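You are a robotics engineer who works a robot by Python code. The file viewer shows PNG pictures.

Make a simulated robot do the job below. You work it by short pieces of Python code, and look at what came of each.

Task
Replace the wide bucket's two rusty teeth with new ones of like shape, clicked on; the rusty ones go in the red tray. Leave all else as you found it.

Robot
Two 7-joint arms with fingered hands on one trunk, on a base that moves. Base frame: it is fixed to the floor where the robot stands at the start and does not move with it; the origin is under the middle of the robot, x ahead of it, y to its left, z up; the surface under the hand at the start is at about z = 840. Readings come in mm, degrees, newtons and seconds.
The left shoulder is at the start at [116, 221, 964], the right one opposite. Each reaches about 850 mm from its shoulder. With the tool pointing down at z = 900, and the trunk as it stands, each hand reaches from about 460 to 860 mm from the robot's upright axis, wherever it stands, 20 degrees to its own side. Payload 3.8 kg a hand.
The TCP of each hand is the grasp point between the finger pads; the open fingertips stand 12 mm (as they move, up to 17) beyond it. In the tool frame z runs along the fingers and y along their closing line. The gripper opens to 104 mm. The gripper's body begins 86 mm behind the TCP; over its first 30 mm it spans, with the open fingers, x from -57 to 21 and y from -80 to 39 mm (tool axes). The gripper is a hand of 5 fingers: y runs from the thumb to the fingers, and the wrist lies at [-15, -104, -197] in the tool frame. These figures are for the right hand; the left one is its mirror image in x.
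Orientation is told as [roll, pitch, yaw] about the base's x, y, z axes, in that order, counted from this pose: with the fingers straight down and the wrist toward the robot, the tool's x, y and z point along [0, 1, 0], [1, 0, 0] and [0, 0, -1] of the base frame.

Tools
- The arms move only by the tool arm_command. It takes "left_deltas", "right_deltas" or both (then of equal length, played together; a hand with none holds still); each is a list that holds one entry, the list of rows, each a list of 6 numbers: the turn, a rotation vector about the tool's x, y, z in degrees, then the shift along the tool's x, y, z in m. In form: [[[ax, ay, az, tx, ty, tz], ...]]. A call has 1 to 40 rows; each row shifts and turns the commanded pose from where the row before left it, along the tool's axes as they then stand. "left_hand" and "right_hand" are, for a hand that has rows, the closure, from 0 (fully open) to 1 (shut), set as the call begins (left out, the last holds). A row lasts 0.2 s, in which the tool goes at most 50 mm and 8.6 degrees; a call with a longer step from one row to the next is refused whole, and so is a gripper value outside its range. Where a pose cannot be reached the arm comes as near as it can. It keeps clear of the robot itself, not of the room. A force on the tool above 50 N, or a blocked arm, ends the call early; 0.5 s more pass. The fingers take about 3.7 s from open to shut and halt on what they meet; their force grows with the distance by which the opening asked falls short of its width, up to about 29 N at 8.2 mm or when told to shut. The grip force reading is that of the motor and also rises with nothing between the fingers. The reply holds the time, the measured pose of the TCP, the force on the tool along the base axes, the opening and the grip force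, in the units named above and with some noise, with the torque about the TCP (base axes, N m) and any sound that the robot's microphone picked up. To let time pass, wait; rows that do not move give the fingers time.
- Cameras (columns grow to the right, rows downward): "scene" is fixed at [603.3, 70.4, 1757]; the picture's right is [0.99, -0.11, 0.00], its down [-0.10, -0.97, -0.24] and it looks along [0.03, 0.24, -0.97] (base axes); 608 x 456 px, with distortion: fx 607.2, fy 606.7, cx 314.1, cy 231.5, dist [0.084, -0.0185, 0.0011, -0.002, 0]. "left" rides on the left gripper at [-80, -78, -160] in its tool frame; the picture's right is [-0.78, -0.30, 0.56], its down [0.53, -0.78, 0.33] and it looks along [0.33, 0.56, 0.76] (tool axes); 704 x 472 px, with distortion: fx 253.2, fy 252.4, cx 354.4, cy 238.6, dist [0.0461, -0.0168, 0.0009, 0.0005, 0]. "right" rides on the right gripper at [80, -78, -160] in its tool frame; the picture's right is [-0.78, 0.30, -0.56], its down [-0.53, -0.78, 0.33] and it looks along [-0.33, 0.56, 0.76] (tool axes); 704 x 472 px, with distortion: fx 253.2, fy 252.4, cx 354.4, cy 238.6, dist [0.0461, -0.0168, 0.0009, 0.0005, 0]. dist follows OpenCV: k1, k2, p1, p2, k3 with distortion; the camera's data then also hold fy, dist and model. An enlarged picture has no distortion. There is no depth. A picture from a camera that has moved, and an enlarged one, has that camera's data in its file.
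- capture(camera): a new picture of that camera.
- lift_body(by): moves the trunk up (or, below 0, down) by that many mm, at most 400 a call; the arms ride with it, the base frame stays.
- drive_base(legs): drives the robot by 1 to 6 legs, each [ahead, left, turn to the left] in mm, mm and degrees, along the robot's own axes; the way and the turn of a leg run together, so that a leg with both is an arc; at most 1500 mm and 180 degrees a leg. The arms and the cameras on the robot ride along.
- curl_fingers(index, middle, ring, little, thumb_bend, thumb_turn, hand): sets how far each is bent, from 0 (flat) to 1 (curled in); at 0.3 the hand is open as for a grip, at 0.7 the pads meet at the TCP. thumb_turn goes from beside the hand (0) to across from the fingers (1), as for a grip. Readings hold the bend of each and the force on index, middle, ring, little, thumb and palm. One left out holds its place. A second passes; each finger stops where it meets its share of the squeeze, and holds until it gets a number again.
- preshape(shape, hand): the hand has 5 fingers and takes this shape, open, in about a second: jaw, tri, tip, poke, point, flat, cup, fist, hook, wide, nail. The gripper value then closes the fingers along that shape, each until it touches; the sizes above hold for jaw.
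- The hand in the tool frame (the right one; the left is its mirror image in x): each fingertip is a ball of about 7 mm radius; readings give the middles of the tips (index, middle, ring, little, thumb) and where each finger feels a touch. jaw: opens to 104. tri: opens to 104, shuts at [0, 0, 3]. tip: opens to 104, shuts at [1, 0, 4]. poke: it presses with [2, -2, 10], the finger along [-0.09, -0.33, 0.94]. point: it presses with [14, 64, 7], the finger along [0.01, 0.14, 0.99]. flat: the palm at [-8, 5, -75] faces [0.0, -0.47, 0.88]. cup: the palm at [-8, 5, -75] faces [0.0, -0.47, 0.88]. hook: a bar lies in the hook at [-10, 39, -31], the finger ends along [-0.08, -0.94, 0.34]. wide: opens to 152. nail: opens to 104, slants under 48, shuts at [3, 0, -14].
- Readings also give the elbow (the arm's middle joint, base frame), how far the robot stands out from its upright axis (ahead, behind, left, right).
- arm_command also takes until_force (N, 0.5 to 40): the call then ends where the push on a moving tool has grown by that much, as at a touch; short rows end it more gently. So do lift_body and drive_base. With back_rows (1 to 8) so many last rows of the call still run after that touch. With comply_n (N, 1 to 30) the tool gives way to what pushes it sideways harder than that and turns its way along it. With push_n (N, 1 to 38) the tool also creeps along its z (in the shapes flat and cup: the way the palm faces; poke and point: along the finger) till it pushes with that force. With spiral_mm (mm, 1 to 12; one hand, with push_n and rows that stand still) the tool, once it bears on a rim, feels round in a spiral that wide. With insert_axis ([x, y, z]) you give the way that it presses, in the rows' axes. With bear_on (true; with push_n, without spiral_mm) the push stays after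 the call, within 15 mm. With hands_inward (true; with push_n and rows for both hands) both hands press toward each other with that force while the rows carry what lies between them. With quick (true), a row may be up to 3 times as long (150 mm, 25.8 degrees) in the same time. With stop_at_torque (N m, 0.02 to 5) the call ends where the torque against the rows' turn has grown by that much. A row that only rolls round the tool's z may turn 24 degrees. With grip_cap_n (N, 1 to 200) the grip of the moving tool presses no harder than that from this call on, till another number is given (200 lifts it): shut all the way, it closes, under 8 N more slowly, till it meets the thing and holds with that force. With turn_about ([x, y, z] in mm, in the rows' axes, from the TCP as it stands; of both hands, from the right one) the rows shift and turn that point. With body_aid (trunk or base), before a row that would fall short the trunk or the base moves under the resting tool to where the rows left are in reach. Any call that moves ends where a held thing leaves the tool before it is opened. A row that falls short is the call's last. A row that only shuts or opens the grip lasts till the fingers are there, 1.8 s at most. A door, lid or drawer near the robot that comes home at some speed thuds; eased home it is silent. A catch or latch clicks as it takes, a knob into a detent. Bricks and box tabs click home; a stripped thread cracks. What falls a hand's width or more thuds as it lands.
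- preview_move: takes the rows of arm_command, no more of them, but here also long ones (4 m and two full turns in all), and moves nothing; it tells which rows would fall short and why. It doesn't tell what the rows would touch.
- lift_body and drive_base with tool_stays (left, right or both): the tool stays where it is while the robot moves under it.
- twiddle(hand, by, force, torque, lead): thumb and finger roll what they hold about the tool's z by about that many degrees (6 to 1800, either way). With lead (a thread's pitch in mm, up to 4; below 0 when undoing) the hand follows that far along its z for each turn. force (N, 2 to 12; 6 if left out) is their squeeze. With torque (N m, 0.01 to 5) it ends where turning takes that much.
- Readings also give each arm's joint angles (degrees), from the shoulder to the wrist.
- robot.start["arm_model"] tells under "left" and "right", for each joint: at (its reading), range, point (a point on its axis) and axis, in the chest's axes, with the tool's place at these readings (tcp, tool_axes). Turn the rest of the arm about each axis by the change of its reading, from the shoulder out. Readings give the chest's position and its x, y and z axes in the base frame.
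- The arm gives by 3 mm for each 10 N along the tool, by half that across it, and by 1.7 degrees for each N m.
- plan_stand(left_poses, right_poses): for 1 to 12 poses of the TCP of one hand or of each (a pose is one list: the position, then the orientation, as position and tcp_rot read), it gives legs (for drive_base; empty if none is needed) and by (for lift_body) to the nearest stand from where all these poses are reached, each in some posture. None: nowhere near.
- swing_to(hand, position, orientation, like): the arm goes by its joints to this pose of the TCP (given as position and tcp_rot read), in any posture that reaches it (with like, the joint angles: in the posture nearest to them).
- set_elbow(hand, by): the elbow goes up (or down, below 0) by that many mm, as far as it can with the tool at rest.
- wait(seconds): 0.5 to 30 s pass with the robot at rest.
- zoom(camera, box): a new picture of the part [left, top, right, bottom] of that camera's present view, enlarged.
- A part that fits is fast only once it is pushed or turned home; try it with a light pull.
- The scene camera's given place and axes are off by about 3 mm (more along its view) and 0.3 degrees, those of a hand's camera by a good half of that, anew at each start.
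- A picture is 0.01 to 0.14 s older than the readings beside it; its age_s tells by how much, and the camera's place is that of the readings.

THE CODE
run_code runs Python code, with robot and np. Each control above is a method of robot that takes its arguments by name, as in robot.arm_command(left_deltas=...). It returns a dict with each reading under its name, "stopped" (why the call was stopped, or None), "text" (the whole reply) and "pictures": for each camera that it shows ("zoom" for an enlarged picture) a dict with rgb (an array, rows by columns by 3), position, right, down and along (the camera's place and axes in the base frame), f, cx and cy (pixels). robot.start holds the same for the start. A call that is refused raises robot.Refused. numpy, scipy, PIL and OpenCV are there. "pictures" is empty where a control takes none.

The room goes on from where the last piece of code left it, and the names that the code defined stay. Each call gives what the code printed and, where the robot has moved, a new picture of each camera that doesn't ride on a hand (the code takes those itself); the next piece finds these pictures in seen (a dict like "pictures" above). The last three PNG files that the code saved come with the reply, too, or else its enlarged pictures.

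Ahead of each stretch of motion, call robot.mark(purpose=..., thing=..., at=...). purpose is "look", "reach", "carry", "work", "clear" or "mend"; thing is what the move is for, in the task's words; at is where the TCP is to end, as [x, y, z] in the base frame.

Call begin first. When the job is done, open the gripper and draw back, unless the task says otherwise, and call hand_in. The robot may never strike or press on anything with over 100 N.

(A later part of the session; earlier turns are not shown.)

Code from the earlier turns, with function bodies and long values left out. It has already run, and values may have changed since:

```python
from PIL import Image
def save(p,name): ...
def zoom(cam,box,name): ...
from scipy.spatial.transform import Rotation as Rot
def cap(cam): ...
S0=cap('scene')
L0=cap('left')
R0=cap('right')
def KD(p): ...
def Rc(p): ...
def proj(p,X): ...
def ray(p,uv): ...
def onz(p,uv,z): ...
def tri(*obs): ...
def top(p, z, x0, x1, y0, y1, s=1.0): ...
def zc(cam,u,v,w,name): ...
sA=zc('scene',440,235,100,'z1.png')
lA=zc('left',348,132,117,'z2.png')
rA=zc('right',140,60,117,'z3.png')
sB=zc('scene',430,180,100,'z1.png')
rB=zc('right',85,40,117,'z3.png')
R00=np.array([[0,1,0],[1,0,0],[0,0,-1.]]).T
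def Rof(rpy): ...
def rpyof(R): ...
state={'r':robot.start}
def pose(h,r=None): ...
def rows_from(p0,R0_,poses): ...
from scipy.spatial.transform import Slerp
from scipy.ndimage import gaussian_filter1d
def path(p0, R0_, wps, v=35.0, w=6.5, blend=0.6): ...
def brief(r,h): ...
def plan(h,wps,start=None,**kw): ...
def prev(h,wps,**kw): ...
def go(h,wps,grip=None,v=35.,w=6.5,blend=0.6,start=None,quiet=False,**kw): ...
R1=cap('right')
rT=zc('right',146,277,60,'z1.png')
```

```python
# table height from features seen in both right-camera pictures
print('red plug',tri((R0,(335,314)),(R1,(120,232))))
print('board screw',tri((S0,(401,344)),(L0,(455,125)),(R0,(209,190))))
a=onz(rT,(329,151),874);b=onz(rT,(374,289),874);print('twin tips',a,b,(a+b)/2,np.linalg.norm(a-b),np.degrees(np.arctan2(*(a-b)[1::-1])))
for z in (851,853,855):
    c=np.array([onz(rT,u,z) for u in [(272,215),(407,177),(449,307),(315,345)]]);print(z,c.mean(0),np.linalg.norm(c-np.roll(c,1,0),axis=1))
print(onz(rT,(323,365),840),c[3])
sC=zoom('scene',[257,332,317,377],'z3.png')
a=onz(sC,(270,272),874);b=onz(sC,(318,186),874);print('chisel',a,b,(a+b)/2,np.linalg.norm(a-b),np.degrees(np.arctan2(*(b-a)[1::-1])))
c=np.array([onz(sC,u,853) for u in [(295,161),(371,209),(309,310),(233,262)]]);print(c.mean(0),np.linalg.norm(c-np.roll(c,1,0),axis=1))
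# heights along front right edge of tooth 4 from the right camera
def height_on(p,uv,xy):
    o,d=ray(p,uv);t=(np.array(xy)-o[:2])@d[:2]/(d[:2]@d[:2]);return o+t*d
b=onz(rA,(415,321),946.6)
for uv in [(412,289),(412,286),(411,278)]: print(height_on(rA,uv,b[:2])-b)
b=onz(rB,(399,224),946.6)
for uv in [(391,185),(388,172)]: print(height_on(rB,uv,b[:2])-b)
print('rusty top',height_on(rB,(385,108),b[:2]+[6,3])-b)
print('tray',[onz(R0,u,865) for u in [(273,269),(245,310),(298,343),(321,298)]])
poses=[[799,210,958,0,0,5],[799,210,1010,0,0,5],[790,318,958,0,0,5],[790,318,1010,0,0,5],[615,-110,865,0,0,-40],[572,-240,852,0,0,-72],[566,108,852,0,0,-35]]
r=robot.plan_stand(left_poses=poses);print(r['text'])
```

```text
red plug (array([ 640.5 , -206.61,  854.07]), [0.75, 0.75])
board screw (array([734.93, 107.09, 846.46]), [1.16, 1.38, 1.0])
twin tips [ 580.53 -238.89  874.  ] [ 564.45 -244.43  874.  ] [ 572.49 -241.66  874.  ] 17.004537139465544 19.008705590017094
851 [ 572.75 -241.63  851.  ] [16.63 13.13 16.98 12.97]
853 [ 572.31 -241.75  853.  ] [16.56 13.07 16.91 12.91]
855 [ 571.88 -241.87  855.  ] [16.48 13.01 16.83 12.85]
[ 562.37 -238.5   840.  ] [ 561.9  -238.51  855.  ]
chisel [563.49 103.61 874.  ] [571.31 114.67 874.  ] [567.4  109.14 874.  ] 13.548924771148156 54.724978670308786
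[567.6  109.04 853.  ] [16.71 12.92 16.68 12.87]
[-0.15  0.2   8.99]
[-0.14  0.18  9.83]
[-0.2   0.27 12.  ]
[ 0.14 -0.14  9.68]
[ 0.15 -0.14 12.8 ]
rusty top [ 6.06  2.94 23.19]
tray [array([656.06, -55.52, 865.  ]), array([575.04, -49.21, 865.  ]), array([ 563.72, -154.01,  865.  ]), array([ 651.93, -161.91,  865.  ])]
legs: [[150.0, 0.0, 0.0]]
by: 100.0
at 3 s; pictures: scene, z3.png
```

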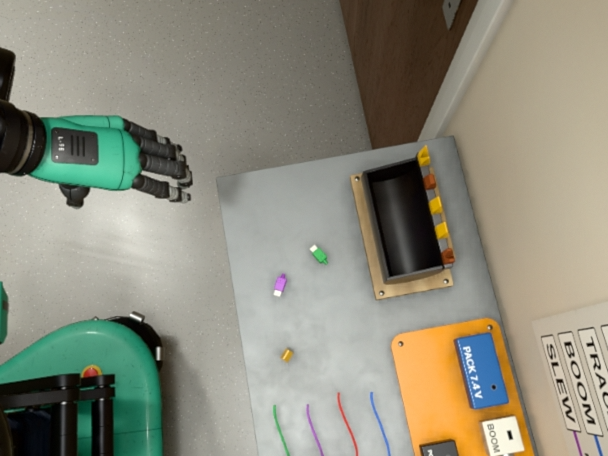

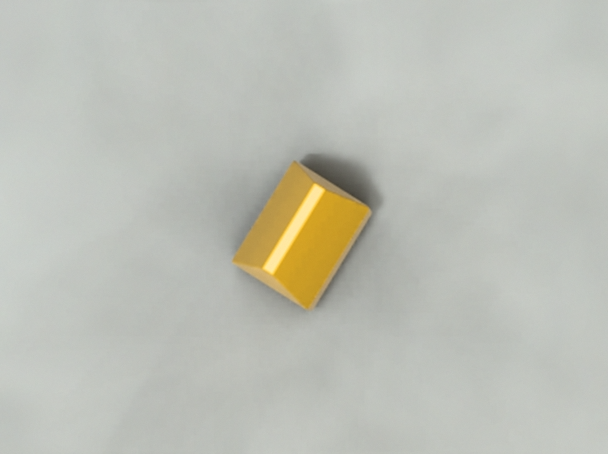

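```python
from scipy.optimize import least_squares, minimize
AM=robot.start['arm_model']
def fk(h,q):
    m=AM[h];R=np.eye(3);t=np.zeros(3);pts=[]
    for i in range(7):
        a=np.array(m['axis'][i]);p=np.array(m['point'][i])
        Ri=Rot.from_rotvec(a/np.linalg.norm(a)*np.radians(q[i]-m['at'][i])).as_matrix()
        pts.append(R@p+t)
        t=t+R@(p-Ri@p);R=R@Ri
    return R@np.array(m['tcp'])+t,R@np.array(m['tool_axes']).T,pts
def chest(r=None):
    r=r or state['r'];return np.array(r['chest position']),np.array(r['chest axes']).T
cp,cR=chest()
p,R,_=fk('right',state['r']['right_joint angles']);print(cR@p+cp,rpyof(cR@R))
def best(h,P,rpy,cp,cR,q0):
    rg=np.array(AM[h]['range'])
    def eq(x):
        p,R,_=fk(h,x[:7]);return np.r_[(cR@p+cp-P)/5,np.degrees(Rot.from_matrix((cR@R).T@Rof(rpy)).as_rotvec())]
    res=minimize(lambda x:-x[7],np.r_[q0,0],constraints=[{'type':'eq','fun':eq},{'type':'ineq','fun':lambda x:np.r_[x[:7]-rg[:,0]-x[7],rg[:,1]-x[:7]-x[7]]}],method='SLSQP',options={'maxiter':200})
    return res.x,np.abs(eq(res.x)).max()
q0=np.array(state['r']['left_joint angles'])
for dx,dz in ((100,0),(130,0),(100,100),(130,100)):
    print(dx,dz)
    for ps in poses:
        x,e=best('left',np.array(ps[:3]),ps[3:],cp+[dx,0,dz],cR,q0);print('  ',ps,x.round(0),round(e,2))
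print('poster top left',tri((R0,(502,220)),(R1,(282,0))))
print('base front',tri((S0,(138,316)),(L0,(588,393))), onz(S0,(163,400),250))
print('leg',tri((R0,(262,396)),(R1,(207,347))))
```

```text
[ 498.79 -379.08 1150.66] [ -0.07  -0.09 -30.  ]
100 0
   [799, 210, 958, 0, 0, 5] [134.  42. -91.  80.  79. -79.  43.  36.] 0.0
   [799, 210, 1010, 0, 0, 5] [139.  38. -90.  72.  82. -84.  39.  31.] 0.0
   [790, 318, 958, 0, 0, 5] [133.  54. -89.  79.  80. -78.  31.  37.] 0.0
   [790, 318, 1010, 0, 0, 5] [138.  49. -88.  72.  82. -83.  27.  32.] 0.0
   [615, -110, 865, 0, 0, -40] [128.  20. -90. 105.  79. -66.  51.  39.] 0.0
   [572, -240, 852, 0, 0, -72] [126.  -1. -90.  85.  94. -55.  16.  22.] 0.0
   [566, 108, 852, 0, 0, -35] [ 95.  62. -55. 136.  77. -80.  36.   8.] 0.0
130 0
   [799, 210, 958, 0, 0, 5] [136.  46. -91.  88.  79. -81.  47.  34.] 0.0
   [799, 210, 1010, 0, 0, 5] [140.  43. -90.  81.  82. -85.  43.  30.] 0.0
   [790, 318, 958, 0, 0, 5] [135.  59. -89.  87.  80. -80.  34.  35.] 0.0
   [790, 318, 1010, 0, 0, 5] [140.  54. -88.  80.  83. -85.  30.  30.] 0.0
   [615, -110, 865, 0, 0, -40] [136.  20. -96. 110.  82. -62.  57.  34.] 0.0
   [572, -240, 852, 0, 0, -72] [127.   0. -90.  91.  92. -55.  23.  23.] 0.0
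   [566, 108, 852, 0, 0, -35] [ 92.  64. -51. 142.  77. -82.  40.   2.] 0.0
100 100
   [799, 210, 958, 0, 0, 5] [126.  46. -95.  88.  72. -71.  50.  44.] 0.0
   [799, 210, 1010, 0, 0, 5] [130.  44. -93.  85.  76. -75.  47.  40.] 0.0
   [790, 318, 958, 0, 0, 5] [124.  59. -91.  88.  74. -69.  36.  46.] 0.0
   [790, 318, 1010, 0, 0, 5] [129.  57. -90.  84.  78. -74.  34.  41.] 0.0
   [615, -110, 865, 0, 0, -40] [ 105.  -95. -276.  108.  -59.  -68.  301. -129.] 0.0
   [572, -240, 852, 0, 0, -72] [109.  -0. -90.  87.  76. -54.  18.  23.] 0.0
   [566, 108, 852, 0, 0, -35] [ 69.  61. -49. 138.  58. -74.  34.   6.] 0.0
130 100
   [799, 210, 958, 0, 0, 5] [127.  51. -95.  97.  71. -72.  54.  43.] 0.0
   [799, 210, 1010, 0, 0, 5] [132.  49. -93.  93.  76. -77.  50.  38.] 0.0
   [790, 318, 958, 0, 0, 5] [125.  64. -92.  96.  74. -70.  39.  45.] 0.0
   [790, 318, 1010, 0, 0, 5] [130.  62. -90.  92.  78. -75.  37.  40.] 0.0
   [615, -110, 865, 0, 0, -40] [ 139.   15. -114.  113.   71.  -46.   71.   31.] 0.0
   [572, -240, 852, 0, 0, -72] [109.   0. -90.  93.  72. -56.  25.  23.] 0.0
   [566, 108, 852, 0, 0, -35] [ 142.   67. -124.  144.   63.  -51.   52.   -0.] 0.0
poster top left (array([ 883.29, -361.  , 1102.62]), [2.26, 2.26])
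base front (array([281.34, 205.78, 631.14]), [19.28, 19.28]) [243.8   65.11 250.  ]
leg (array([ 464.06, -408.65,   27.95]), [3.11, 3.11])
at 3 s; pictures: none, as the robot has not moved
```

```python
robot.mark(purpose='reach',thing='rusty chisel tooth',at=[790,318,958])
r=robot.drive_base(legs=[[85,0,0]]);state['r']=r;brief(r,'left')
r=robot.preshape(shape='tip',hand='left');state['r']=r;brief(r,'left');print(r['left_bend'])
L1=cap('left');save(L1,'l.png')
R2=cap('right')
u=proj(R2,[572.5,-241.7,857])[0];rT2=zc('right',*u,60,'z1.png')
u=proj(L1,[567.5,109,857])[0];lC2=zc('left',*u,60,'z2.png')
u=proj(L1,[793,283,960])[0];lA2=zc('left',*u,140,'z3.png')
save(L1,'l.png')
prev('left',[([760,316,1030],[0,0,5]),([790,318,1010],[0,0,5])])
```

```text
t 4.2 stopped None
  left position [499.4, 290.8, 1104.6]
  left tcp_rot [-0.1, 0.0, 0.1]
  left contact_force [-0.2, 0.3, -0.8]
  left moment [0.02, -0.03, 0.01]
  left grip_width 103.6
  left grip_force 0.0
  left finger forces [0.1, 0.0, 0.0, 0.0, 0.0, 0.0]
  left fingertips [[-6.0, 58.6, 3.0], [11.0, 59.8, 4.3], [27.6, 59.7, 0.0], [42.9, 56.8, -19.1], [-0.1, -58.7, 1.7]]
  left joint angles [145.2, 69.8, -60.1, 111.4, 99.0, -114.9, 43.3]
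  left elbow [292.1, 486.6, 1048.9]
  robot x, y, heading [82.0, 0.8, -0.2]
  chest position [159.6, -0.3, 980.2]
t 5.1 stopped None
  left position [500.6, 292.1, 1104.2]
  left tcp_rot [-0.1, 0.2, 0.1]
  left contact_force [0.2, 0.7, -0.7]
  left moment [-0.01, 0.04, 0.0]
  left grip_width 98.9
  left grip_force 0.1
  left finger forces [0.0, 0.0, 0.0, 0.0, 0.0, 0.0]
  left fingertips [[0.6, 57.8, 3.1], [9.0, -4.2, -42.7], [25.4, -8.2, -51.5], [35.6, -8.3, -55.9], [-0.1, -58.7, 1.7]]
  left joint angles [145.2, 69.8, -60.0, 111.4, 99.0, -115.0, 43.3]
  left elbow [292.1, 486.6, 1048.9]
  robot x, y, heading [82.1, 0.8, -0.2]
  chest position [160.9, -0.3, 980.4]
[0.31, 0.9, 0.93, 0.92, 0.33, 0.97]
11 rows: every row is in reach
left fingertips at the last pose, as now bent (base frame): [[848.0, 322.0, 1009.0], [785.0, 325.0, 1054.0], [780.0, 341.0, 1062.0], [778.0, 352.0, 1067.0], [731.0, 312.0, 1009.0]]
at 5 s; pictures: scene, z2.png, z3.png, l.png
```

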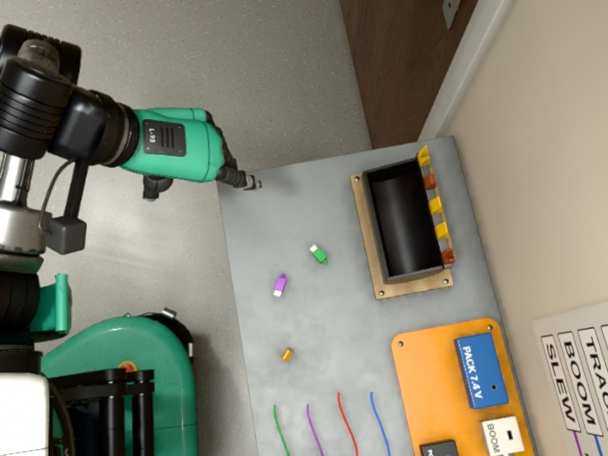

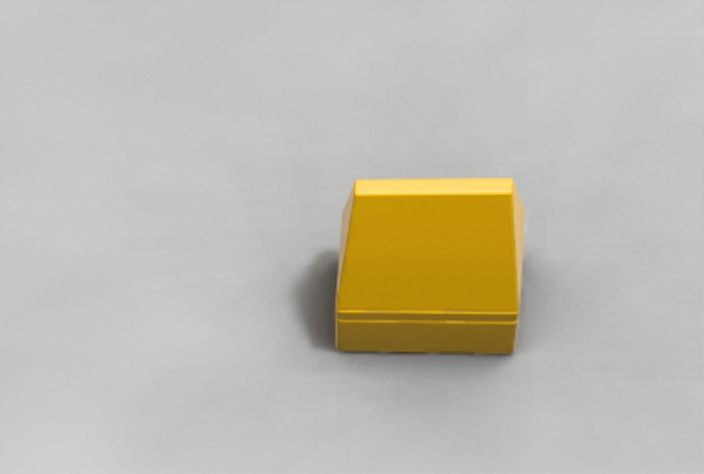

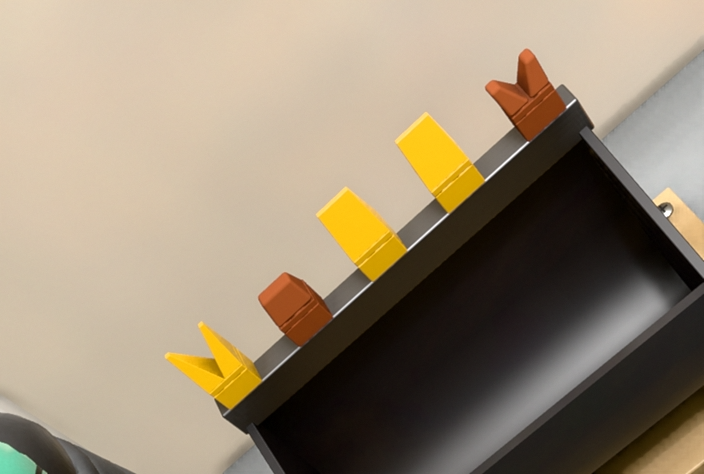

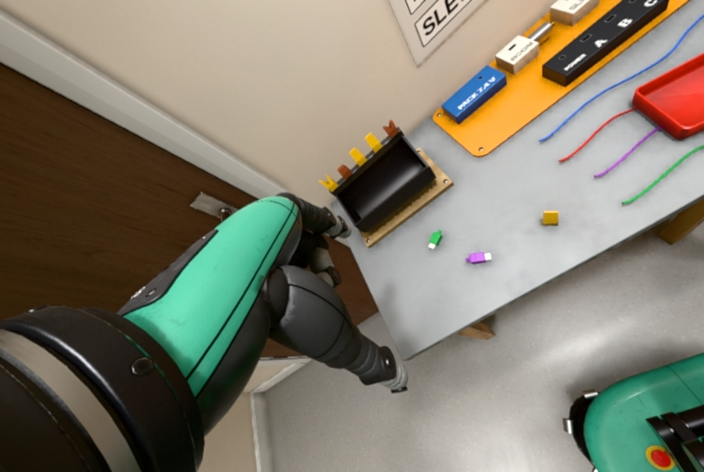

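```python
from PIL import ImageDraw
def tooth_model(kind='chisel'):
    # tooth frame: x wide way, y thin way, z up, origin bottom middle; list of edges
    E=[]
    def ring(w0,w1,t,z): return [(w0,-t,z),(w1,-t,z),(w1,t,z),(w0,t,z)]
    def loft(a,b):
        for i in range(4):
            E.append((a[i],a[(i+1)%4]));E.append((b[i],b[(i+1)%4]));E.append((a[i],b[i]))
    loft(ring(-8.5,8.5,6.5,0),ring(-8.5,8.5,6.5,12))
    if kind=='chisel': loft(ring(-8.5,8.5,6.5,12),ring(-7,7,1,34))
    elif kind=='twin':
        loft(ring(-8.5,0,6.5,12),ring(-9.5,-7.5,1,34));loft(ring(0,8.5,6.5,12),ring(7.5,9.5,1,34))
    return np.array(E,float)
def draw(p,items,name,pts=()):
    im=Image.fromarray(np.asarray(p['rgb']).astype(np.uint8));d=ImageDraw.Draw(im)
    for E,col in items:
        uv=proj(p,E.reshape(-1,3)).reshape(-1,4)
        for l in uv:d.line(list(l),fill=col,width=1)
    for X in pts:
        u,v=proj(p,X)[0];d.ellipse([u-2,v-2,u+2,v+2],outline=(255,0,0))
    im.save(name)
def Rz(a): return Rot.from_euler('z',a,degrees=True).as_matrix()
def place(E,pos,yaw): return E@(Rz(yaw-90)).T+np.array(pos)
p,R=pose('left')
z=zc('left',335,265,160,'z1.png')
draw(z,[(place(tooth_model(),p+[0,0,-12],0),(0,255,255)),(place(tooth_model('twin'),p+[0,36,-12],0),(255,0,255))],'z1.png',[p+R@np.array(t) for t in state['r']['left_fingertips']])
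z=zc('scene',200,175,150,'z2.png')
```

```text
at 5 s; pictures: z1.png, z2.png
```

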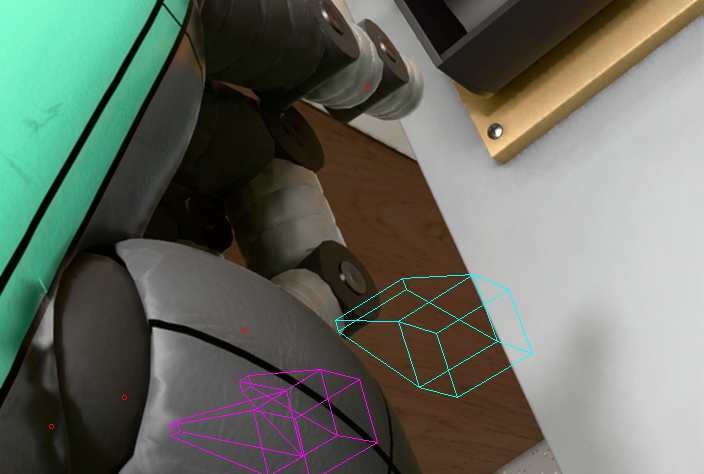

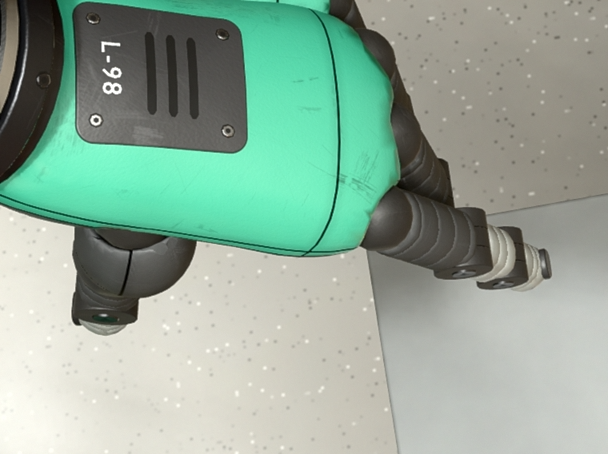

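```python
z=zc('left',335,265,160,'z1.png')
def intool(pic,uv,ax,val,pr=None):
    p,R=pr or pose('left');o,d=ray(pic,uv);o=R.T@(o-p);d=R.T@d;return o+d*(val-o[ax])/d[ax]
for x in (0,2,4): print(x,intool(z,(350,273),0,x),intool(z,(295,130),0,x))
for x in (-7,-9): print('index',intool(z,(385,45),0,x),intool(z,(333,15),0,x))
z=zc('left',385,365,100,'z1.png')
draw(z,[],'z1.png',[p+R@np.array(t) for t in state['r']['left_fingertips']])
print(state['r']['text'])
```

```text
0 [  0.     5.05 -25.07] [  0.    32.48 -29.01]
2 [  2.     7.07 -21.83] [  2.    35.16 -25.86]
4 [  4.     9.09 -18.58] [  4.    37.84 -22.71]
index [-7.   62.6   1.44] [ -7.    61.35 -15.87]
index [-9.   58.87 -2.81] [ -9.    57.66 -19.66]
time: 5.1
left_position: [500.6, 292.1, 1104.2]
left_tcp_rot: [-0.1, 0.2, 0.1]
left_contact_force: [0.2, 0.7, -0.7]
left_moment: [-0.01, 0.04, 0.0]
left_grip_width: 98.9
left_grip_force: 0.1
left_shape: tip
left_bend: [0.31, 0.9, 0.93, 0.92, 0.33, 0.97]
left_finger forces: [0.0, 0.0, 0.0, 0.0, 0.0, 0.0]
left_fingertips: [[0.6, 57.8, 3.1], [9.0, -4.2, -42.7], [25.4, -8.2, -51.5], [35.6, -8.3, -55.9], [-0.1, -58.7, 1.7]]
left_joint angles: [145.2, 69.8, -60.0, 111.4, 99.0, -115.0, 43.3]
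left_elbow: [292.1, 486.6, 1048.9]
right_position: [582.4, -377.5, 1150.8]
right_tcp_rot: [0.0, -0.1, -30.1]
right_contact_force: [-0.1, -0.3, 0.1]
right_moment: [-0.01, -0.01, 0.02]
right_grip_width: 103.6
right_grip_force: 0.1
right_shape: jaw
right_bend: [0.3, 0.3, 0.3, 0.3, 0.3, 0.97]
right_finger forces: [0.0, 0.0, 0.0, 0.1, 0.0, 0.0]
right_fingertips: [[5.9, 58.8, 2.8], [-10.6, 58.9, 3.7], [-27.6, 59.6, -0.3], [-43.3, 57.3, -18.2], [-0.7, -58.9, 1.8]]
right_joint angles: [165.3, 60.1, -90.1, 86.8, -97.9, 115.3, -133.5]
right_elbow: [298.5, -457.6, 1102.1]
trunk travel left (down, up): [-72.0, 384.0]
robot x, y, heading: [82.1, 0.8, -0.2]
stands out: [565.0, 360.0, 559.0, 523.0]
chest position: [160.9, -0.3, 980.4]
chest axes: [[0.9271, 0.0012, -0.3747], [-0.0013, 1.0, 0.0], [0.3747, 0.0005, 0.9271]]
at 5 s; pictures: z1.png
```

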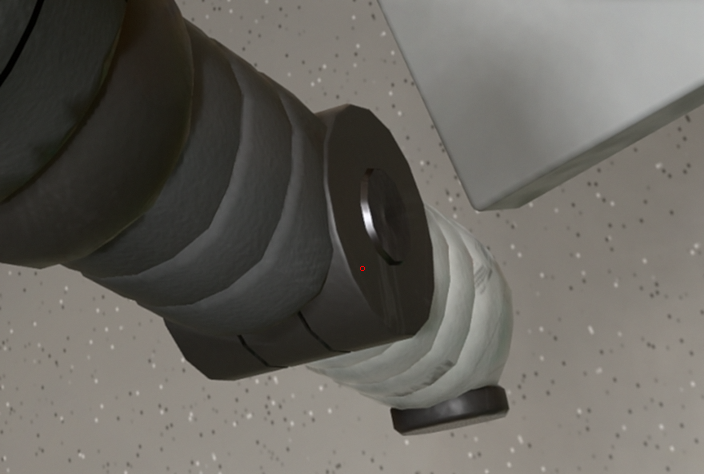

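```python
def curl(**kw):
    r=robot.curl_fingers(hand='left',**kw);state['r']=r;brief(r,'left');print('  bend',r['left_bend'],r['left_shape']);return r
r=curl(index=0.57,thumb_bend=0.57,middle=0.4,ring=0.4,little=0.4)
p,R=pose('left')
z=zc('left',355,275,160,'z1.png')
draw(z,[(place(tooth_model(),p+[0,0,-12],0),(0,255,255))],'z1.png',[p+R@np.array(t) for t in state['r']['left_fingertips']])
```

```text
t 6.4 stopped None
  left position [500.7, 292.0, 1104.2]
  left tcp_rot [-0.1, 0.2, 0.1]
  left contact_force [0.4, -0.3, -0.7]
  left moment [0.04, 0.02, -0.01]
  left grip_width 37.3
  left grip_force 0.1
  left finger forces [0.0, 0.0, 0.1, 0.0, 0.0, 0.0]
  left fingertips [[-6.2, 25.1, 4.3], [10.1, 17.3, -14.0], [27.2, 12.3, -20.2], [38.1, 4.0, -32.4], [-4.8, -26.9, 3.1]]
  left joint angles [145.2, 69.8, -60.0, 111.4, 99.0, -115.0, 43.3]
  left elbow [292.1, 486.6, 1048.9]
  left_mean force [0.04, 0.03, -0.06]
  right_mean force [0.14, 0.04, 0.0]
  robot x, y, heading [82.1, 0.8, -0.2]
  chest position [160.9, -0.3, 980.4]
  bend [0.56, 0.72, 0.74, 0.78, 0.56, 0.98] fingers
at 6 s; pictures: scene, z1.png
```

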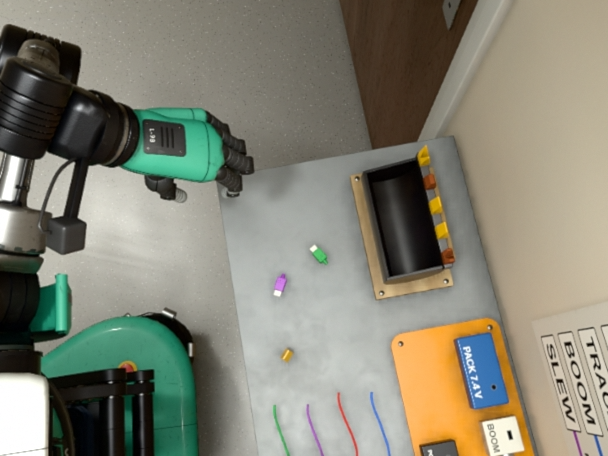

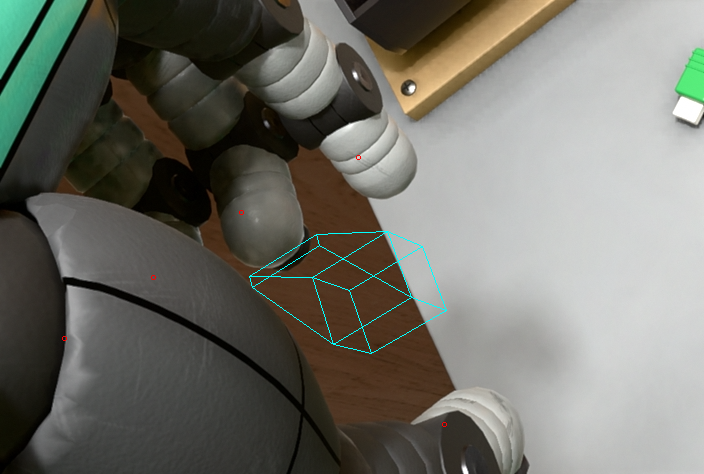

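```python
screws={'s1':onz(S0,(357,178),850),'s2':onz(S0,(381,293),850),'s3':onz(S0,(446,281),850),'s4':onz(S0,(401,344),845),'s5':onz(S0,(490,327),845)}
def crops(cam,names,name,w=50):
    full=cap(cam);out={};tiles=[]
    for k in names:
        u=proj(full,screws[k])[0]
        H,W=full['rgb'].shape[:2]
        if not(5<u[0]<W-5 and 5<u[1]<H-5): print(k,'out');continue
        z=zc(cam,*u,w,name);out[k]=z
        c=proj(z,screws[k])[0].round().astype(int);z['off']=c-100
        im=Image.fromarray(z['rgb'].astype(np.uint8)).crop((c[0]-100,c[1]-100,c[0]+100,c[1]+100));ImageDraw.Draw(im).text((2,2),k,fill=(255,0,0));tiles.append(np.array(im))
    Image.fromarray(np.hstack(tiles)).save(name);return out
cS=crops('scene',screws,'a.png',100)
cL1=crops('left',screws,'b.png',117)
POSE_L0=pose('left',robot.start);POSE_L1=pose('left')
fz1=zc('left',355,275,140,'z1.png');fz1_tips=np.array(state['r']['left_fingertips'])
print({k:v for k,v in fz1.items() if k!='rgb'})
```

```text
{'position': array([ 422.9,  209.5, 1264.1]), 'right': array([-0.3 , -0.78, -0.56]), 'down': array([-0.78,  0.53, -0.33]), 'along': array([ 0.55,  0.34, -0.76]), 'f': 1277.4, 'cx': 349.0, 'cy': 53.7, 'age_s': 0.045}
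at 6 s; pictures: a.png, b.png, z1.png
```

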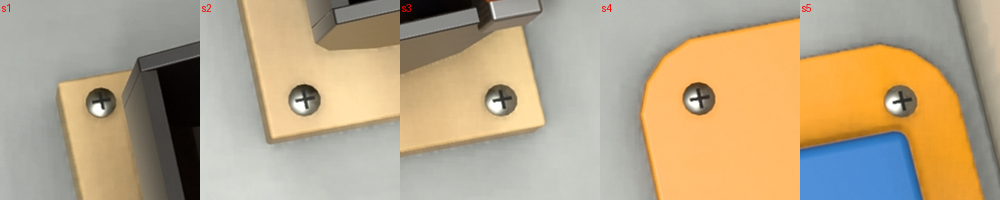

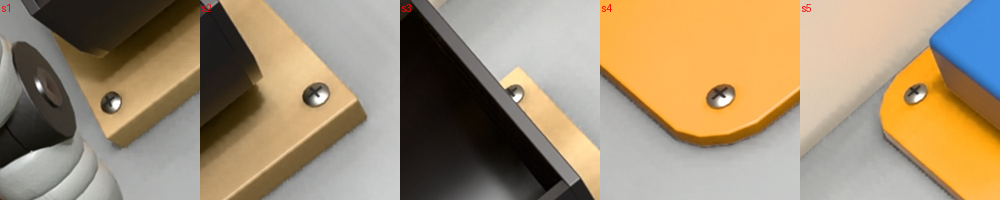

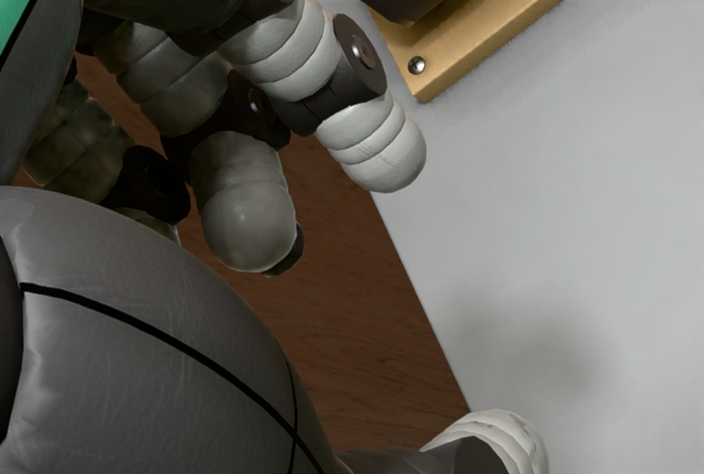

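```python
def camtool(pic,pr):
    p,R=pr;return R.T@(pic['position']-p),R.T@Rc(pic).T
t0,C0=camtool(L0,POSE_L0)
for pic,pr in ((L0,POSE_L0),(L1,POSE_L1),(fz1,POSE_L1),(cap('left'),POSE_L1)):
    t,C=camtool(pic,pr);print(pic['position'],t,np.degrees(Rot.from_matrix(C@C0.T).as_rotvec()))
t0r,C0r=camtool(R0,pose('right',robot.start))
for pic,pr in ((R0,pose('right',robot.start)),(R1,(np.array([499.7,-377.8,1150.1]),Rof([-.2,-.1,-30]))),(R2,pose('right')),(cap('right'),pose('right'))):
    t,C=camtool(pic,pr);print(pic['position'],t,np.degrees(Rot.from_matrix(C@C0r.T).as_rotvec()))
for rr in (robot.start,state['r']):
  for h in ('left','right'):
    cp,cR=chest(rr);p,R,_=fk(h,rr[h+'_joint angles']);print(h,cR@p+cp,rpyof(cR@R),rr[h+'_position'])
save(rT2,'z2.png')
```

```text
[ 340.8  210.9 1264.3] [ -80.58  -77.78 -160.22] [0. 0. 0.]
[ 422.8  209.5 1264.1] [ -82.64  -78.6  -159.48] [-0.01  0.04 -0.13]
[ 422.9  209.5 1264.1] [ -82.64  -78.5  -159.48] [-0.01  0.03 -0.11]
[ 422.9  209.5 1264.1] [ -82.64  -78.5  -159.48] [-0.01  0.03 -0.11]
[ 488.4   12.4 1310.8] [  79.6  -77.4 -160.6] [0. 0. 0.]
[ 472.9 -269.  1310.2] [  80.26  -77.33 -160.52] [0.01 0.05 0.04]
[ 555.5 -268.7 1310.1] [  80.59  -77.65 -159.44] [-0.08 -0.17 -0.07]
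[ 555.5 -268.7 1310.1] [  80.59  -77.65 -159.44] [-0.08 -0.17 -0.07]
left [ 418.98  290.02 1104.14] [0.   0.09 0.02] [418.3, 291.2, 1103.8]
right [ 565.96  -68.02 1150.22] [0.01 0.08 0.02] [565.8, -67.2, 1150.2]
left [ 499.78  290.21 1104.79] [-0.04  0.01  0.08] [500.7, 292.0, 1104.2]
right [ 582.1  -378.37 1151.24] [ -0.09  -0.16 -29.99] [582.5, -377.5, 1150.8]
at 6 s; pictures: z2.png
```

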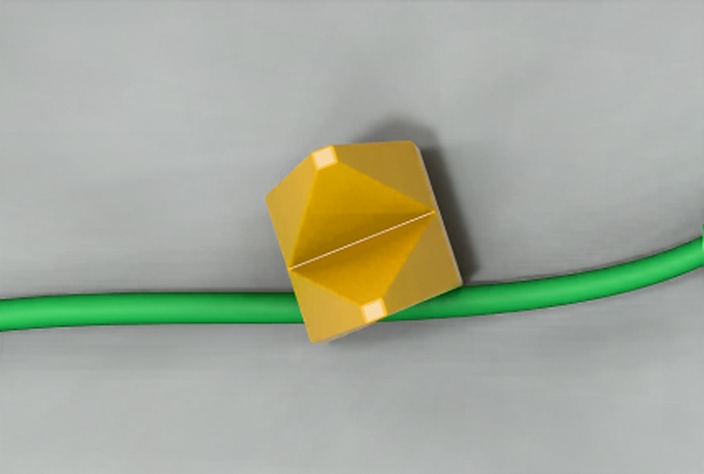

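```python
OBS=[]  # (camera, picture, point name, uv)
for k,uv in dict(s1=(101,101),s2=(304,99),s3=(502,99),s4=(700,98),s5=(903,101)).items():
    OBS.append(('scene',cS[k],k,cS[k]['off']+[uv[0]%200,uv[1]]))
for k,uv in dict(s1=(110,101),s2=(315,93),s4=(720,94),s5=(915,92)).items():
    OBS.append(('left',cL1[k],k,cL1[k]['off']+[uv[0]%200,uv[1]]))
robot.mark(purpose='reach',thing='rusty chisel tooth',at=[790,323,958])
r=go('left',[([765,321,1040],[0,0,4.85]),([789.7,324.5,1008],[0,0,4.85],25)])
print(r['left_bend'])
L2=cap('left');save(L2,'l.png');POSE_L2=pose('left');print(camtool(L2,POSE_L2)[0])
u=proj(L2,[790,318,960])[0];lB=zc('left',*u,170,'z1.png')
u=proj(L2,[796,246,960])[0];lC=zc('left',*u,170,'z2.png')
```

```text
t 9.9 stopped None
  left position [790.8, 323.3, 1010.5]
  left tcp_rot [0.3, -0.3, 4.7]
  left contact_force [-0.6, -0.7, -0.8]
  left moment [-0.04, -0.03, -0.01]
  left grip_width 37.3
  left grip_force 0.1
  left finger forces [0.0, 0.0, 0.0, 0.0, 0.0, 0.0]
  left fingertips [[-6.2, 25.1, 4.3], [11.6, 45.7, 3.9], [27.0, 46.9, -0.6], [42.9, 47.0, -14.2], [-4.8, -26.9, 3.1]]
  left joint angles [129.6, 45.3, -74.6, 65.8, 74.1, -86.5, 22.9]
  left elbow [411.7, 406.3, 1040.8]
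  left joints allow a turn about the tool's z of [50.0, -80.0]
  robot x, y, heading [82.1, 0.8, -0.2]
  chest position [161.2, -0.3, 979.9]
[0.56, 0.4, 0.4, 0.41, 0.52, 0.98]
[ -79.85  -77.14 -158.93]
at 10 s; pictures: scene, l.png, z1.png, z2.png
```

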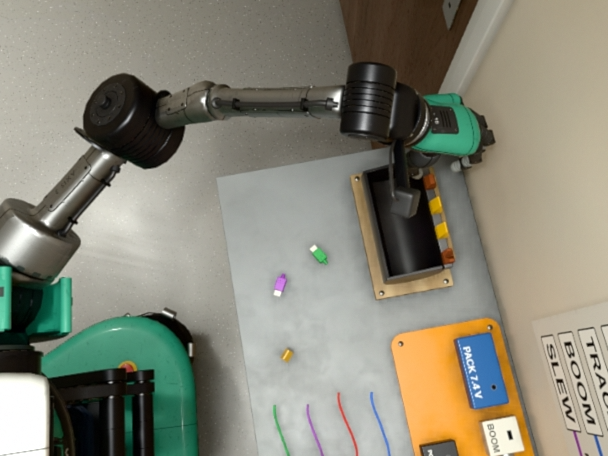

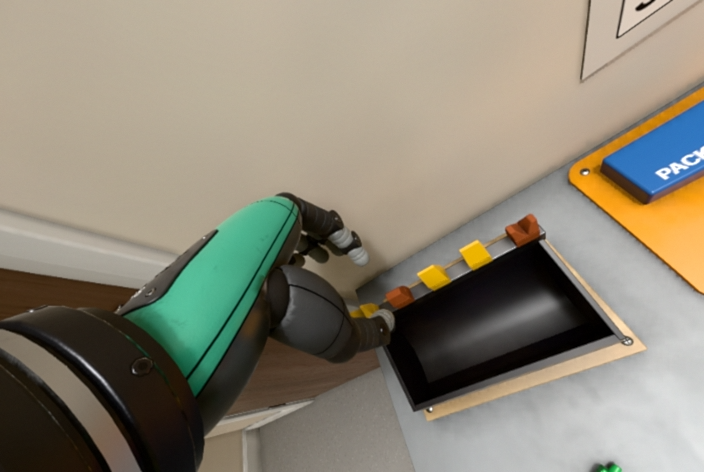

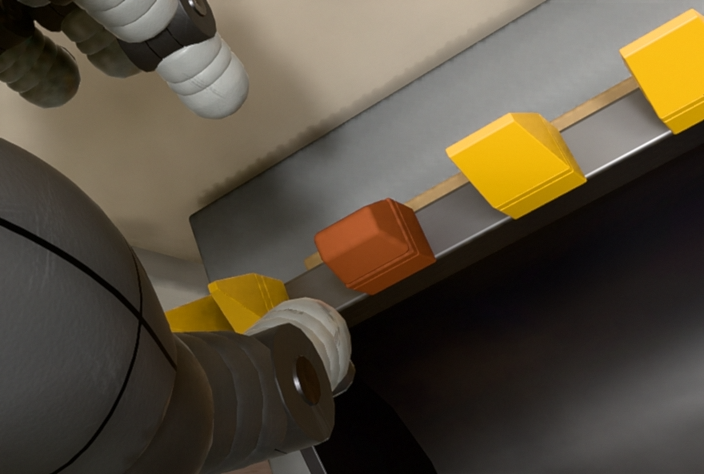

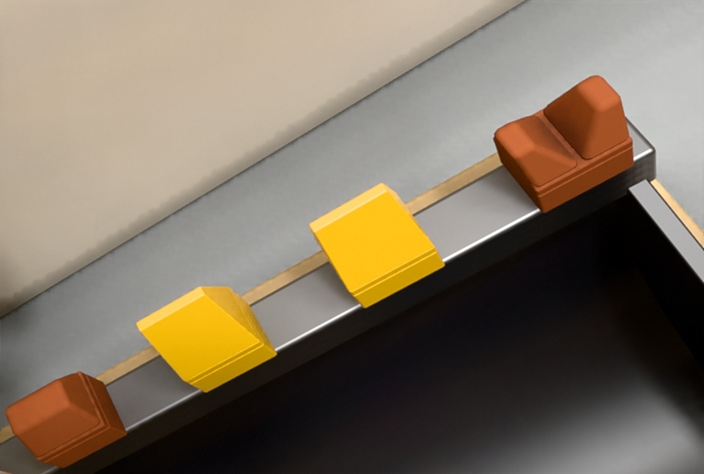

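```python
cL2=crops('left',['s1','s2','s5'],'b.png',117)
sF=zc('scene',440,170,100,'z1.png')
fz2=zc('left',375,290,140,'z2.png')
sF2=zc('scene',440,165,60,'z1.png')
```

```text
at 10 s; pictures: b.png, z2.png, z1.png
```

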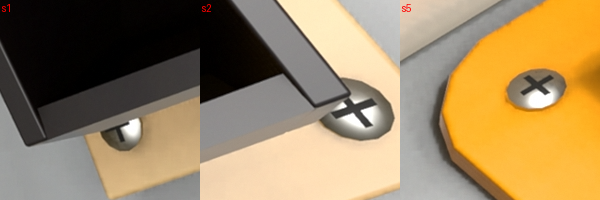

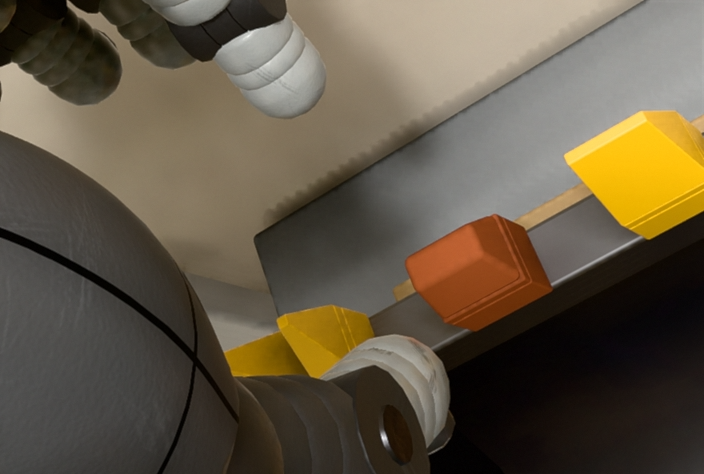

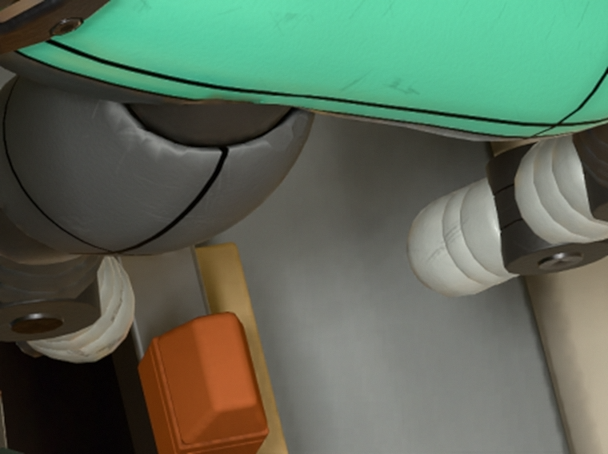

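```python
for k,uv in dict(s2=(355,109),s5=(537,85)).items():
    OBS.append(('left',cL2[k],k,cL2[k]['off']+[uv[0]%200,uv[1]]))
def add(cam,pic,d):
    for k,uv in d.items(): OBS.append((cam,pic,k,np.array(uv,float)))
add('scene',sA,{'t4 tr':(344,208),'t4 tl':(333,148),'t4 bfr':(293,254),'t4 bbr':(348,243),'t3 tr':(309,52),'t3 bfr':(255,102),'t5 bfr':(331,408)})
add('scene',sB,{'t3 tr':(369,385),'t3 tl':(355,325),'t3 bfr':(317,433),'t2 bfr':(282,288),'t1 bfr':(246,146)})
add('left',lA,{'t4 tr':(399,96),'t4 tl':(368,128),'t4 bfr':(467,176),'t4 bfl':(430,212),'t3 tr':(314,180),'t3 tl':(284,211),'t3 bfr':(384,255),'t2 bfr':(304,331),'t1 bfr':(227,404),'t5 bfr':(555,93)})
add('right',rA,{'t4 tr':(417,180),'t4 tl':(351,132),'t4 bfr':(415,321),'t4 bfl':(333,267),'t4 bbr':(447,298),'t3 tr':(235,53),'t3 bfr':(241,209),'t5 bfr':(577,425)})
add('right',rB,{'t3 tr':(568,192),'t3 tl':(498,145),'t3 bfr':(574,337),'t2 bfr':(399,224),'t1 bfr':(208,101)})
add('left',lA2,{'t4 tr':(426,114),'t4 tl':(396,143),'t4 bfr':(485,181),'t4 bfl':(449,213),'t3 tr':(346,188),'t3 tl':(317,215),'t3 bfr':(407,249),'t3 bfl':(373,281),'t2 bfr':(332,317),'t5 bfr':(566,107),'t1 bfr':(261,381),'t1 bfl':(231,409)})
add('left',lC,{'t3 tl':(139,324),'t3 tr':(199,288),'t3 bfr':(276,354),'t3 bfl':(205,392),'t4 tl':(312,226),'t4 tr':(383,187),'t4 bfr':(444,265),'t4 bfl':(365,307),'t5 bfr':(634,163),'t5 bfl':(544,212),'t2 bfr':(126,434),'t2 bfl':(61,467)})
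add('scene',sC,{'cA':(270,272),'cB':(318,186)});add('left',lC2,{'cA':(513,186),'cB':(356,188)})
add('right',rT,{'wA':(329,151),'wB':(374,289)});add('right',rT2,{'wA':(324,157),'wB':(374,310)})
print(proj(lC2,[[563.5,103.6,874],[571.3,114.7,874]]))
TC=np.array([-80.3,-77.6,-160.0]);CC=C0.copy()
print(C0, camtool(L2,POSE_L2)[1])
def toolfromcam(pic):
    R=Rc(pic).T@CC.T;return pic['position']-R@TC,R
print(toolfromcam(L2)[0],rpyof(toolfromcam(L2)[1]))
cp,cR=chest();p,R,_=fk('left',state['r']['left_joint angles']);print(cR@p+cp,rpyof(cR@R))
p,R=toolfromcam(L2);print(proj(fz2,[p+R@np.array(t) for t in state['r']['left_fingertips']]))
```

```text
[[430.48 173.9 ]
 [281.71 180.21]]
[[-0.77  0.54  0.33]
 [-0.3  -0.78  0.56]
 [ 0.56  0.33  0.76]] [[-0.78  0.53  0.33]
 [-0.3  -0.78  0.56]
 [ 0.56  0.33  0.76]]
[ 790.74  323.73 1009.18] [ 0.23 -0.19  4.82]
[ 789.33  323.93 1010.3 ] [ 0.33 -0.31  4.76]
[[272.55  69.8 ]
 [155.81  25.41]
 [ 73.19  57.9 ]
 [-45.93  82.41]
 [375.09 378.12]]
at 10 s; pictures: none, as the robot has not moved
```

```python
TIPOBS=[('left',fz2,fz2,[-6.2,25.1,4.3],(281,74)),('left',fz2,fz2,[27,46.9,-.6],(82,63)),('left',fz2,fz2,[-4.8,-26.9,3.1],(389,396)),
        ('scene',sF2,fz2,[-6.2,25.1,4.3],(461,243)),('scene',sF2,fz2,[-4.8,-26.9,3.1],(72,298))]
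def vkey(pic):
    for i,v in enumerate(VIEWS):
        if np.linalg.norm(v-pic['position'])<0.35: return i
    VIEWS.append(np.array(pic['position']));return len(VIEWS)-1
def rv(a): return Rot.from_rotvec(np.radians(a)).as_matrix()
def BA(sp=0.5,sr=0.08,verbose=True):
    global VIEWS
    VIEWS=[]
    for o in OBS:
        if o[0]!='scene': vkey(o[1])
    for o in TIPOBS: vkey(o[2])
    P={'scene':np.zeros(6),'left':np.zeros(6),'right':np.zeros(6),'row':np.array([793,282,946.7,4.85]),'dim':np.array([36,8.5,6.5,34,7.]),
       'chisel':np.array([567.5,109,840,54.7]),'twin':np.array([572.5,-241.7,840,19.])}
    for k in screws:P[k]=screws[k].copy()
    for i in range(len(VIEWS)):P['v%d'%i]=np.zeros(6)
    keys=list(P);idx=np.cumsum([0]+[len(P[k]) for k in keys])
    un=lambda x:{k:x[idx[i]:idx[i+1]] for i,k in enumerate(keys)}
    def point(Q,n):
        if n in Q:return Q[n]
        pit,w,t,h,tw=Q['dim']
        if n in('cA','cB'):return Q['chisel'][:3]+Rz(Q['chisel'][3])@[tw*(1 if n=='cB' else -1),0,h]
        if n in('wA','wB'):return Q['twin'][:3]+Rz(Q['twin'][3])@[8.5*(1 if n=='wA' else -1),0,h]
        i=int(n[1]);c=n[3:]
        l={'tr':(0,-tw,h),'tl':(0,tw,h),'bfr':(-t,-w,0),'bfl':(-t,w,0),'bbr':(t,-w,0)}[c]
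        return Q['row'][:3]+Rz(Q['row'][3])@(np.array(l)+[0,(3-i)*pit,0])
    def view(Q,cam,pic):
        o=np.array(pic['position']);C=Rc(pic).T
        if cam!='scene':
            v=Q['v%d'%vkey(pic)];o=o+v[:3];C=rv(v[3:])@C
        return o,C
    def pr(Q,cam,pic,X):
        o,C=view(Q,cam,pic);e=Q[cam];o=o+C@e[:3];C=C@rv(e[3:])
        c=C.T@(X-o);return np.array([pic['cx'],pic['cy']])+pic['f']*c[:2]/c[2]
    def res(x,split=False):
        Q=un(x);a=[(pr(Q,c,p,point(Q,n))-uv)/1.2 for c,p,n,uv in OBS];b=[]
        for c,p,vp,t,uv in TIPOBS:
            o,C=view(Q,'left',vp);R=C@CC.T;b.append((pr(Q,c,p,o+R@(np.array(t)-TC))-uv)/(6 if t[1]<0 else 3))
        pri=[Q['scene']/[3,3,6,.3,.3,.3],Q['left']/[1.8,1.8,3,.2,.2,.2],Q['right']/[1.8,1.8,3,.2,.2,.2],(Q['dim']-[36,8.5,6.5,34,7])/[.1,.2,.2,.3,.3],[(Q['chisel'][2]-Q['twin'][2])/.3,(Q['chisel'][2]-840)/3,(Q['s3'][2]-Q['s2'][2])/.1,(Q['s1'][2]-Q['s2'][2])/.1,(Q['s4'][2]-Q['s5'][2])/.1]]
        pri+=[Q['v%d'%i]/[sp,sp,sp,sr,sr,sr] for i in range(len(VIEWS))]
        if split:return a,b
        return np.concatenate(a+b+pri)
    s=least_squares(res,np.concatenate([P[k] for k in keys]),loss='soft_l1',f_scale=2)
    Q=un(s.x);sd=un(np.sqrt(np.diag(np.linalg.inv(s.jac.T@s.jac))))
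    a,b=res(s.x,True)
    if verbose:
        for k in keys:print(k,Q[k],'+-',sd[k])
        print('rms',np.sqrt(np.mean(np.array(a)**2))*1.2,'tips',np.array(b).round(1).tolist())
        for o,e in zip(OBS,a):
            if np.abs(e).max()>2.2:print(o[0],o[2],o[3],e*1.2)
    return Q
Q=BA()
```

```text
scene [ 0.79 -1.73 -6.59 -0.19 -0.14 -0.15] +- [2.   1.76 1.7  0.12 0.14 0.12]
left [-1.01 -0.52  2.88  0.09 -0.13 -0.08] +- [0.45 0.48 1.15 0.1  0.1  0.11]
right [ 0.3   0.35  1.4  -0.08  0.14  0.05] +- [1.23 1.26 1.72 0.16 0.15 0.13]
row [794.   281.76 945.82   4.67] +- [0.72 0.68 1.15 0.14]
dim [36.04  8.35  6.32 33.49  6.85] +- [0.07 0.06 0.1  0.16 0.05]
chisel [565.99 106.65 840.27  53.67] +- [0.83 0.78 1.36 0.73]
twin [ 572.34 -244.12  840.26   19.18] +- [1.39 1.32 1.39 0.38]
s1 [701.51 366.45 853.89] +- [0.82 0.82 1.31]
s2 [716.65 182.94 853.89] +- [0.81 0.72 1.3 ]
s3 [815.37 191.05 853.89] +- [0.94 0.81 1.31]
s4 [735.57 106.03 847.91] +- [0.9  0.79 1.42]
s5 [870.55 116.96 847.91] +- [1.04 0.86 1.42]
v0 [ 0.24  0.07  0.13  0.04 -0.06 -0.  ] +- [0.46 0.43 0.45 0.06 0.06 0.06]
v1 [-0.12 -0.04 -0.12 -0.01  0.01 -0.01] +- [0.46 0.45 0.46 0.07 0.07 0.07]
v2 [-0.15 -0.02 -0.05 -0.03  0.03  0.02] +- [0.48 0.45 0.47 0.07 0.06 0.07]
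v3 [ 0.01 -0.04 -0.05 -0.02 -0.   -0.02] +- [0.49 0.49 0.49 0.08 0.08 0.08]
v4 [ 0.06 -0.11  0.02 -0.02 -0.01  0.  ] +- [0.45 0.46 0.5  0.07 0.07 0.08]
v5 [-0.06  0.11  0.01  0.02  0.01 -0.01] +- [0.45 0.46 0.5  0.07 0.07 0.08]
rms 0.9203231227616423 tips [[0.3, 0.8], [-0.8, 0.2], [-0.3, -0.8], [-0.1, 0.2], [1.3, 0.4]]
scene t4 tr [344. 208.] [ 4.76 -0.23]
right t4 bfl [333. 267.] [2.25 2.99]
at 10 s; pictures: none, as the robot has not moved
```

```python
def corr(pic,cam):
    p=dict(pic);C=Rc(pic).T;e=Q[cam];p['position']=np.array(pic['position'])+C@e[:3];C=C@rv(e[3:])
    p['right'],p['down'],p['along']=C.T;return p
def now():
    return toolfromcam(cap('left'))
def shownow():
    p,R=now();cp,cR=chest();a,A,_=fk('left',state['r']['left_joint angles'])
    print('  cam-pose',p,rpyof(R),' fk',cR@a+cp);return p,R
def gl(wps,**kw):
    r=go('left',wps,start=now(),**kw);shownow();return r
def seat(i): return Q['row'][:3]+Rz(Q['row'][3])@[0,(3-i)*Q['dim'][0],0]
YAW=4.7
tgt=seat(2)+Rz(YAW)@[0.3,6,11.5];print(tgt)
r=gl([(tgt,[0,0,YAW])],v=14)
p,R=now()
g1=zc('left',370,285,117,'z1.png');g1s=zc('scene',432,178,60,'z2.png')
tips=[p+R@np.array(t) for t in r['left_fingertips']]
draw(corr(g1,'left'),[(place(tooth_model('base'),seat(2),YAW),(0,255,255))],'z1.png',tips)
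draw(corr(g1s,'scene'),[(place(tooth_model('base'),seat(2),YAW),(0,255,255))],'z2.png',tips)
```

```text
[790.87 323.69 957.32]
t 11.4 stopped None
  left position [789.1, 322.9, 958.3]
  left tcp_rot [-0.2, -0.2, 4.8]
  left contact_force [-0.1, -0.3, -0.8]
  left moment [-0.01, 0.02, -0.02]
  left grip_width 37.3
  left grip_force 0.0
  left finger forces [0.0, 0.0, 0.0, 0.0, 0.0, 0.0]
  left fingertips [[-6.2, 25.1, 4.3], [11.6, 45.7, 3.9], [27.0, 46.9, -0.6], [42.9, 47.0, -14.2], [-4.8, -26.9, 3.1]]
  left joint angles [123.4, 50.0, -74.4, 73.7, 73.1, -82.2, 26.8]
  left elbow [402.5, 426.5, 1013.0]
  left joints allow a turn about the tool's z of [60.0, -90.0]
  robot x, y, heading [82.1, 0.8, -0.2]
  chest position [161.2, -0.3, 979.9]
  cam-pose [789.57 322.71 957.42] [-0.33 -0.21  4.86]  fk [788.76 322.34 958.17]
at 11 s; pictures: scene, z1.png, z2.png
```

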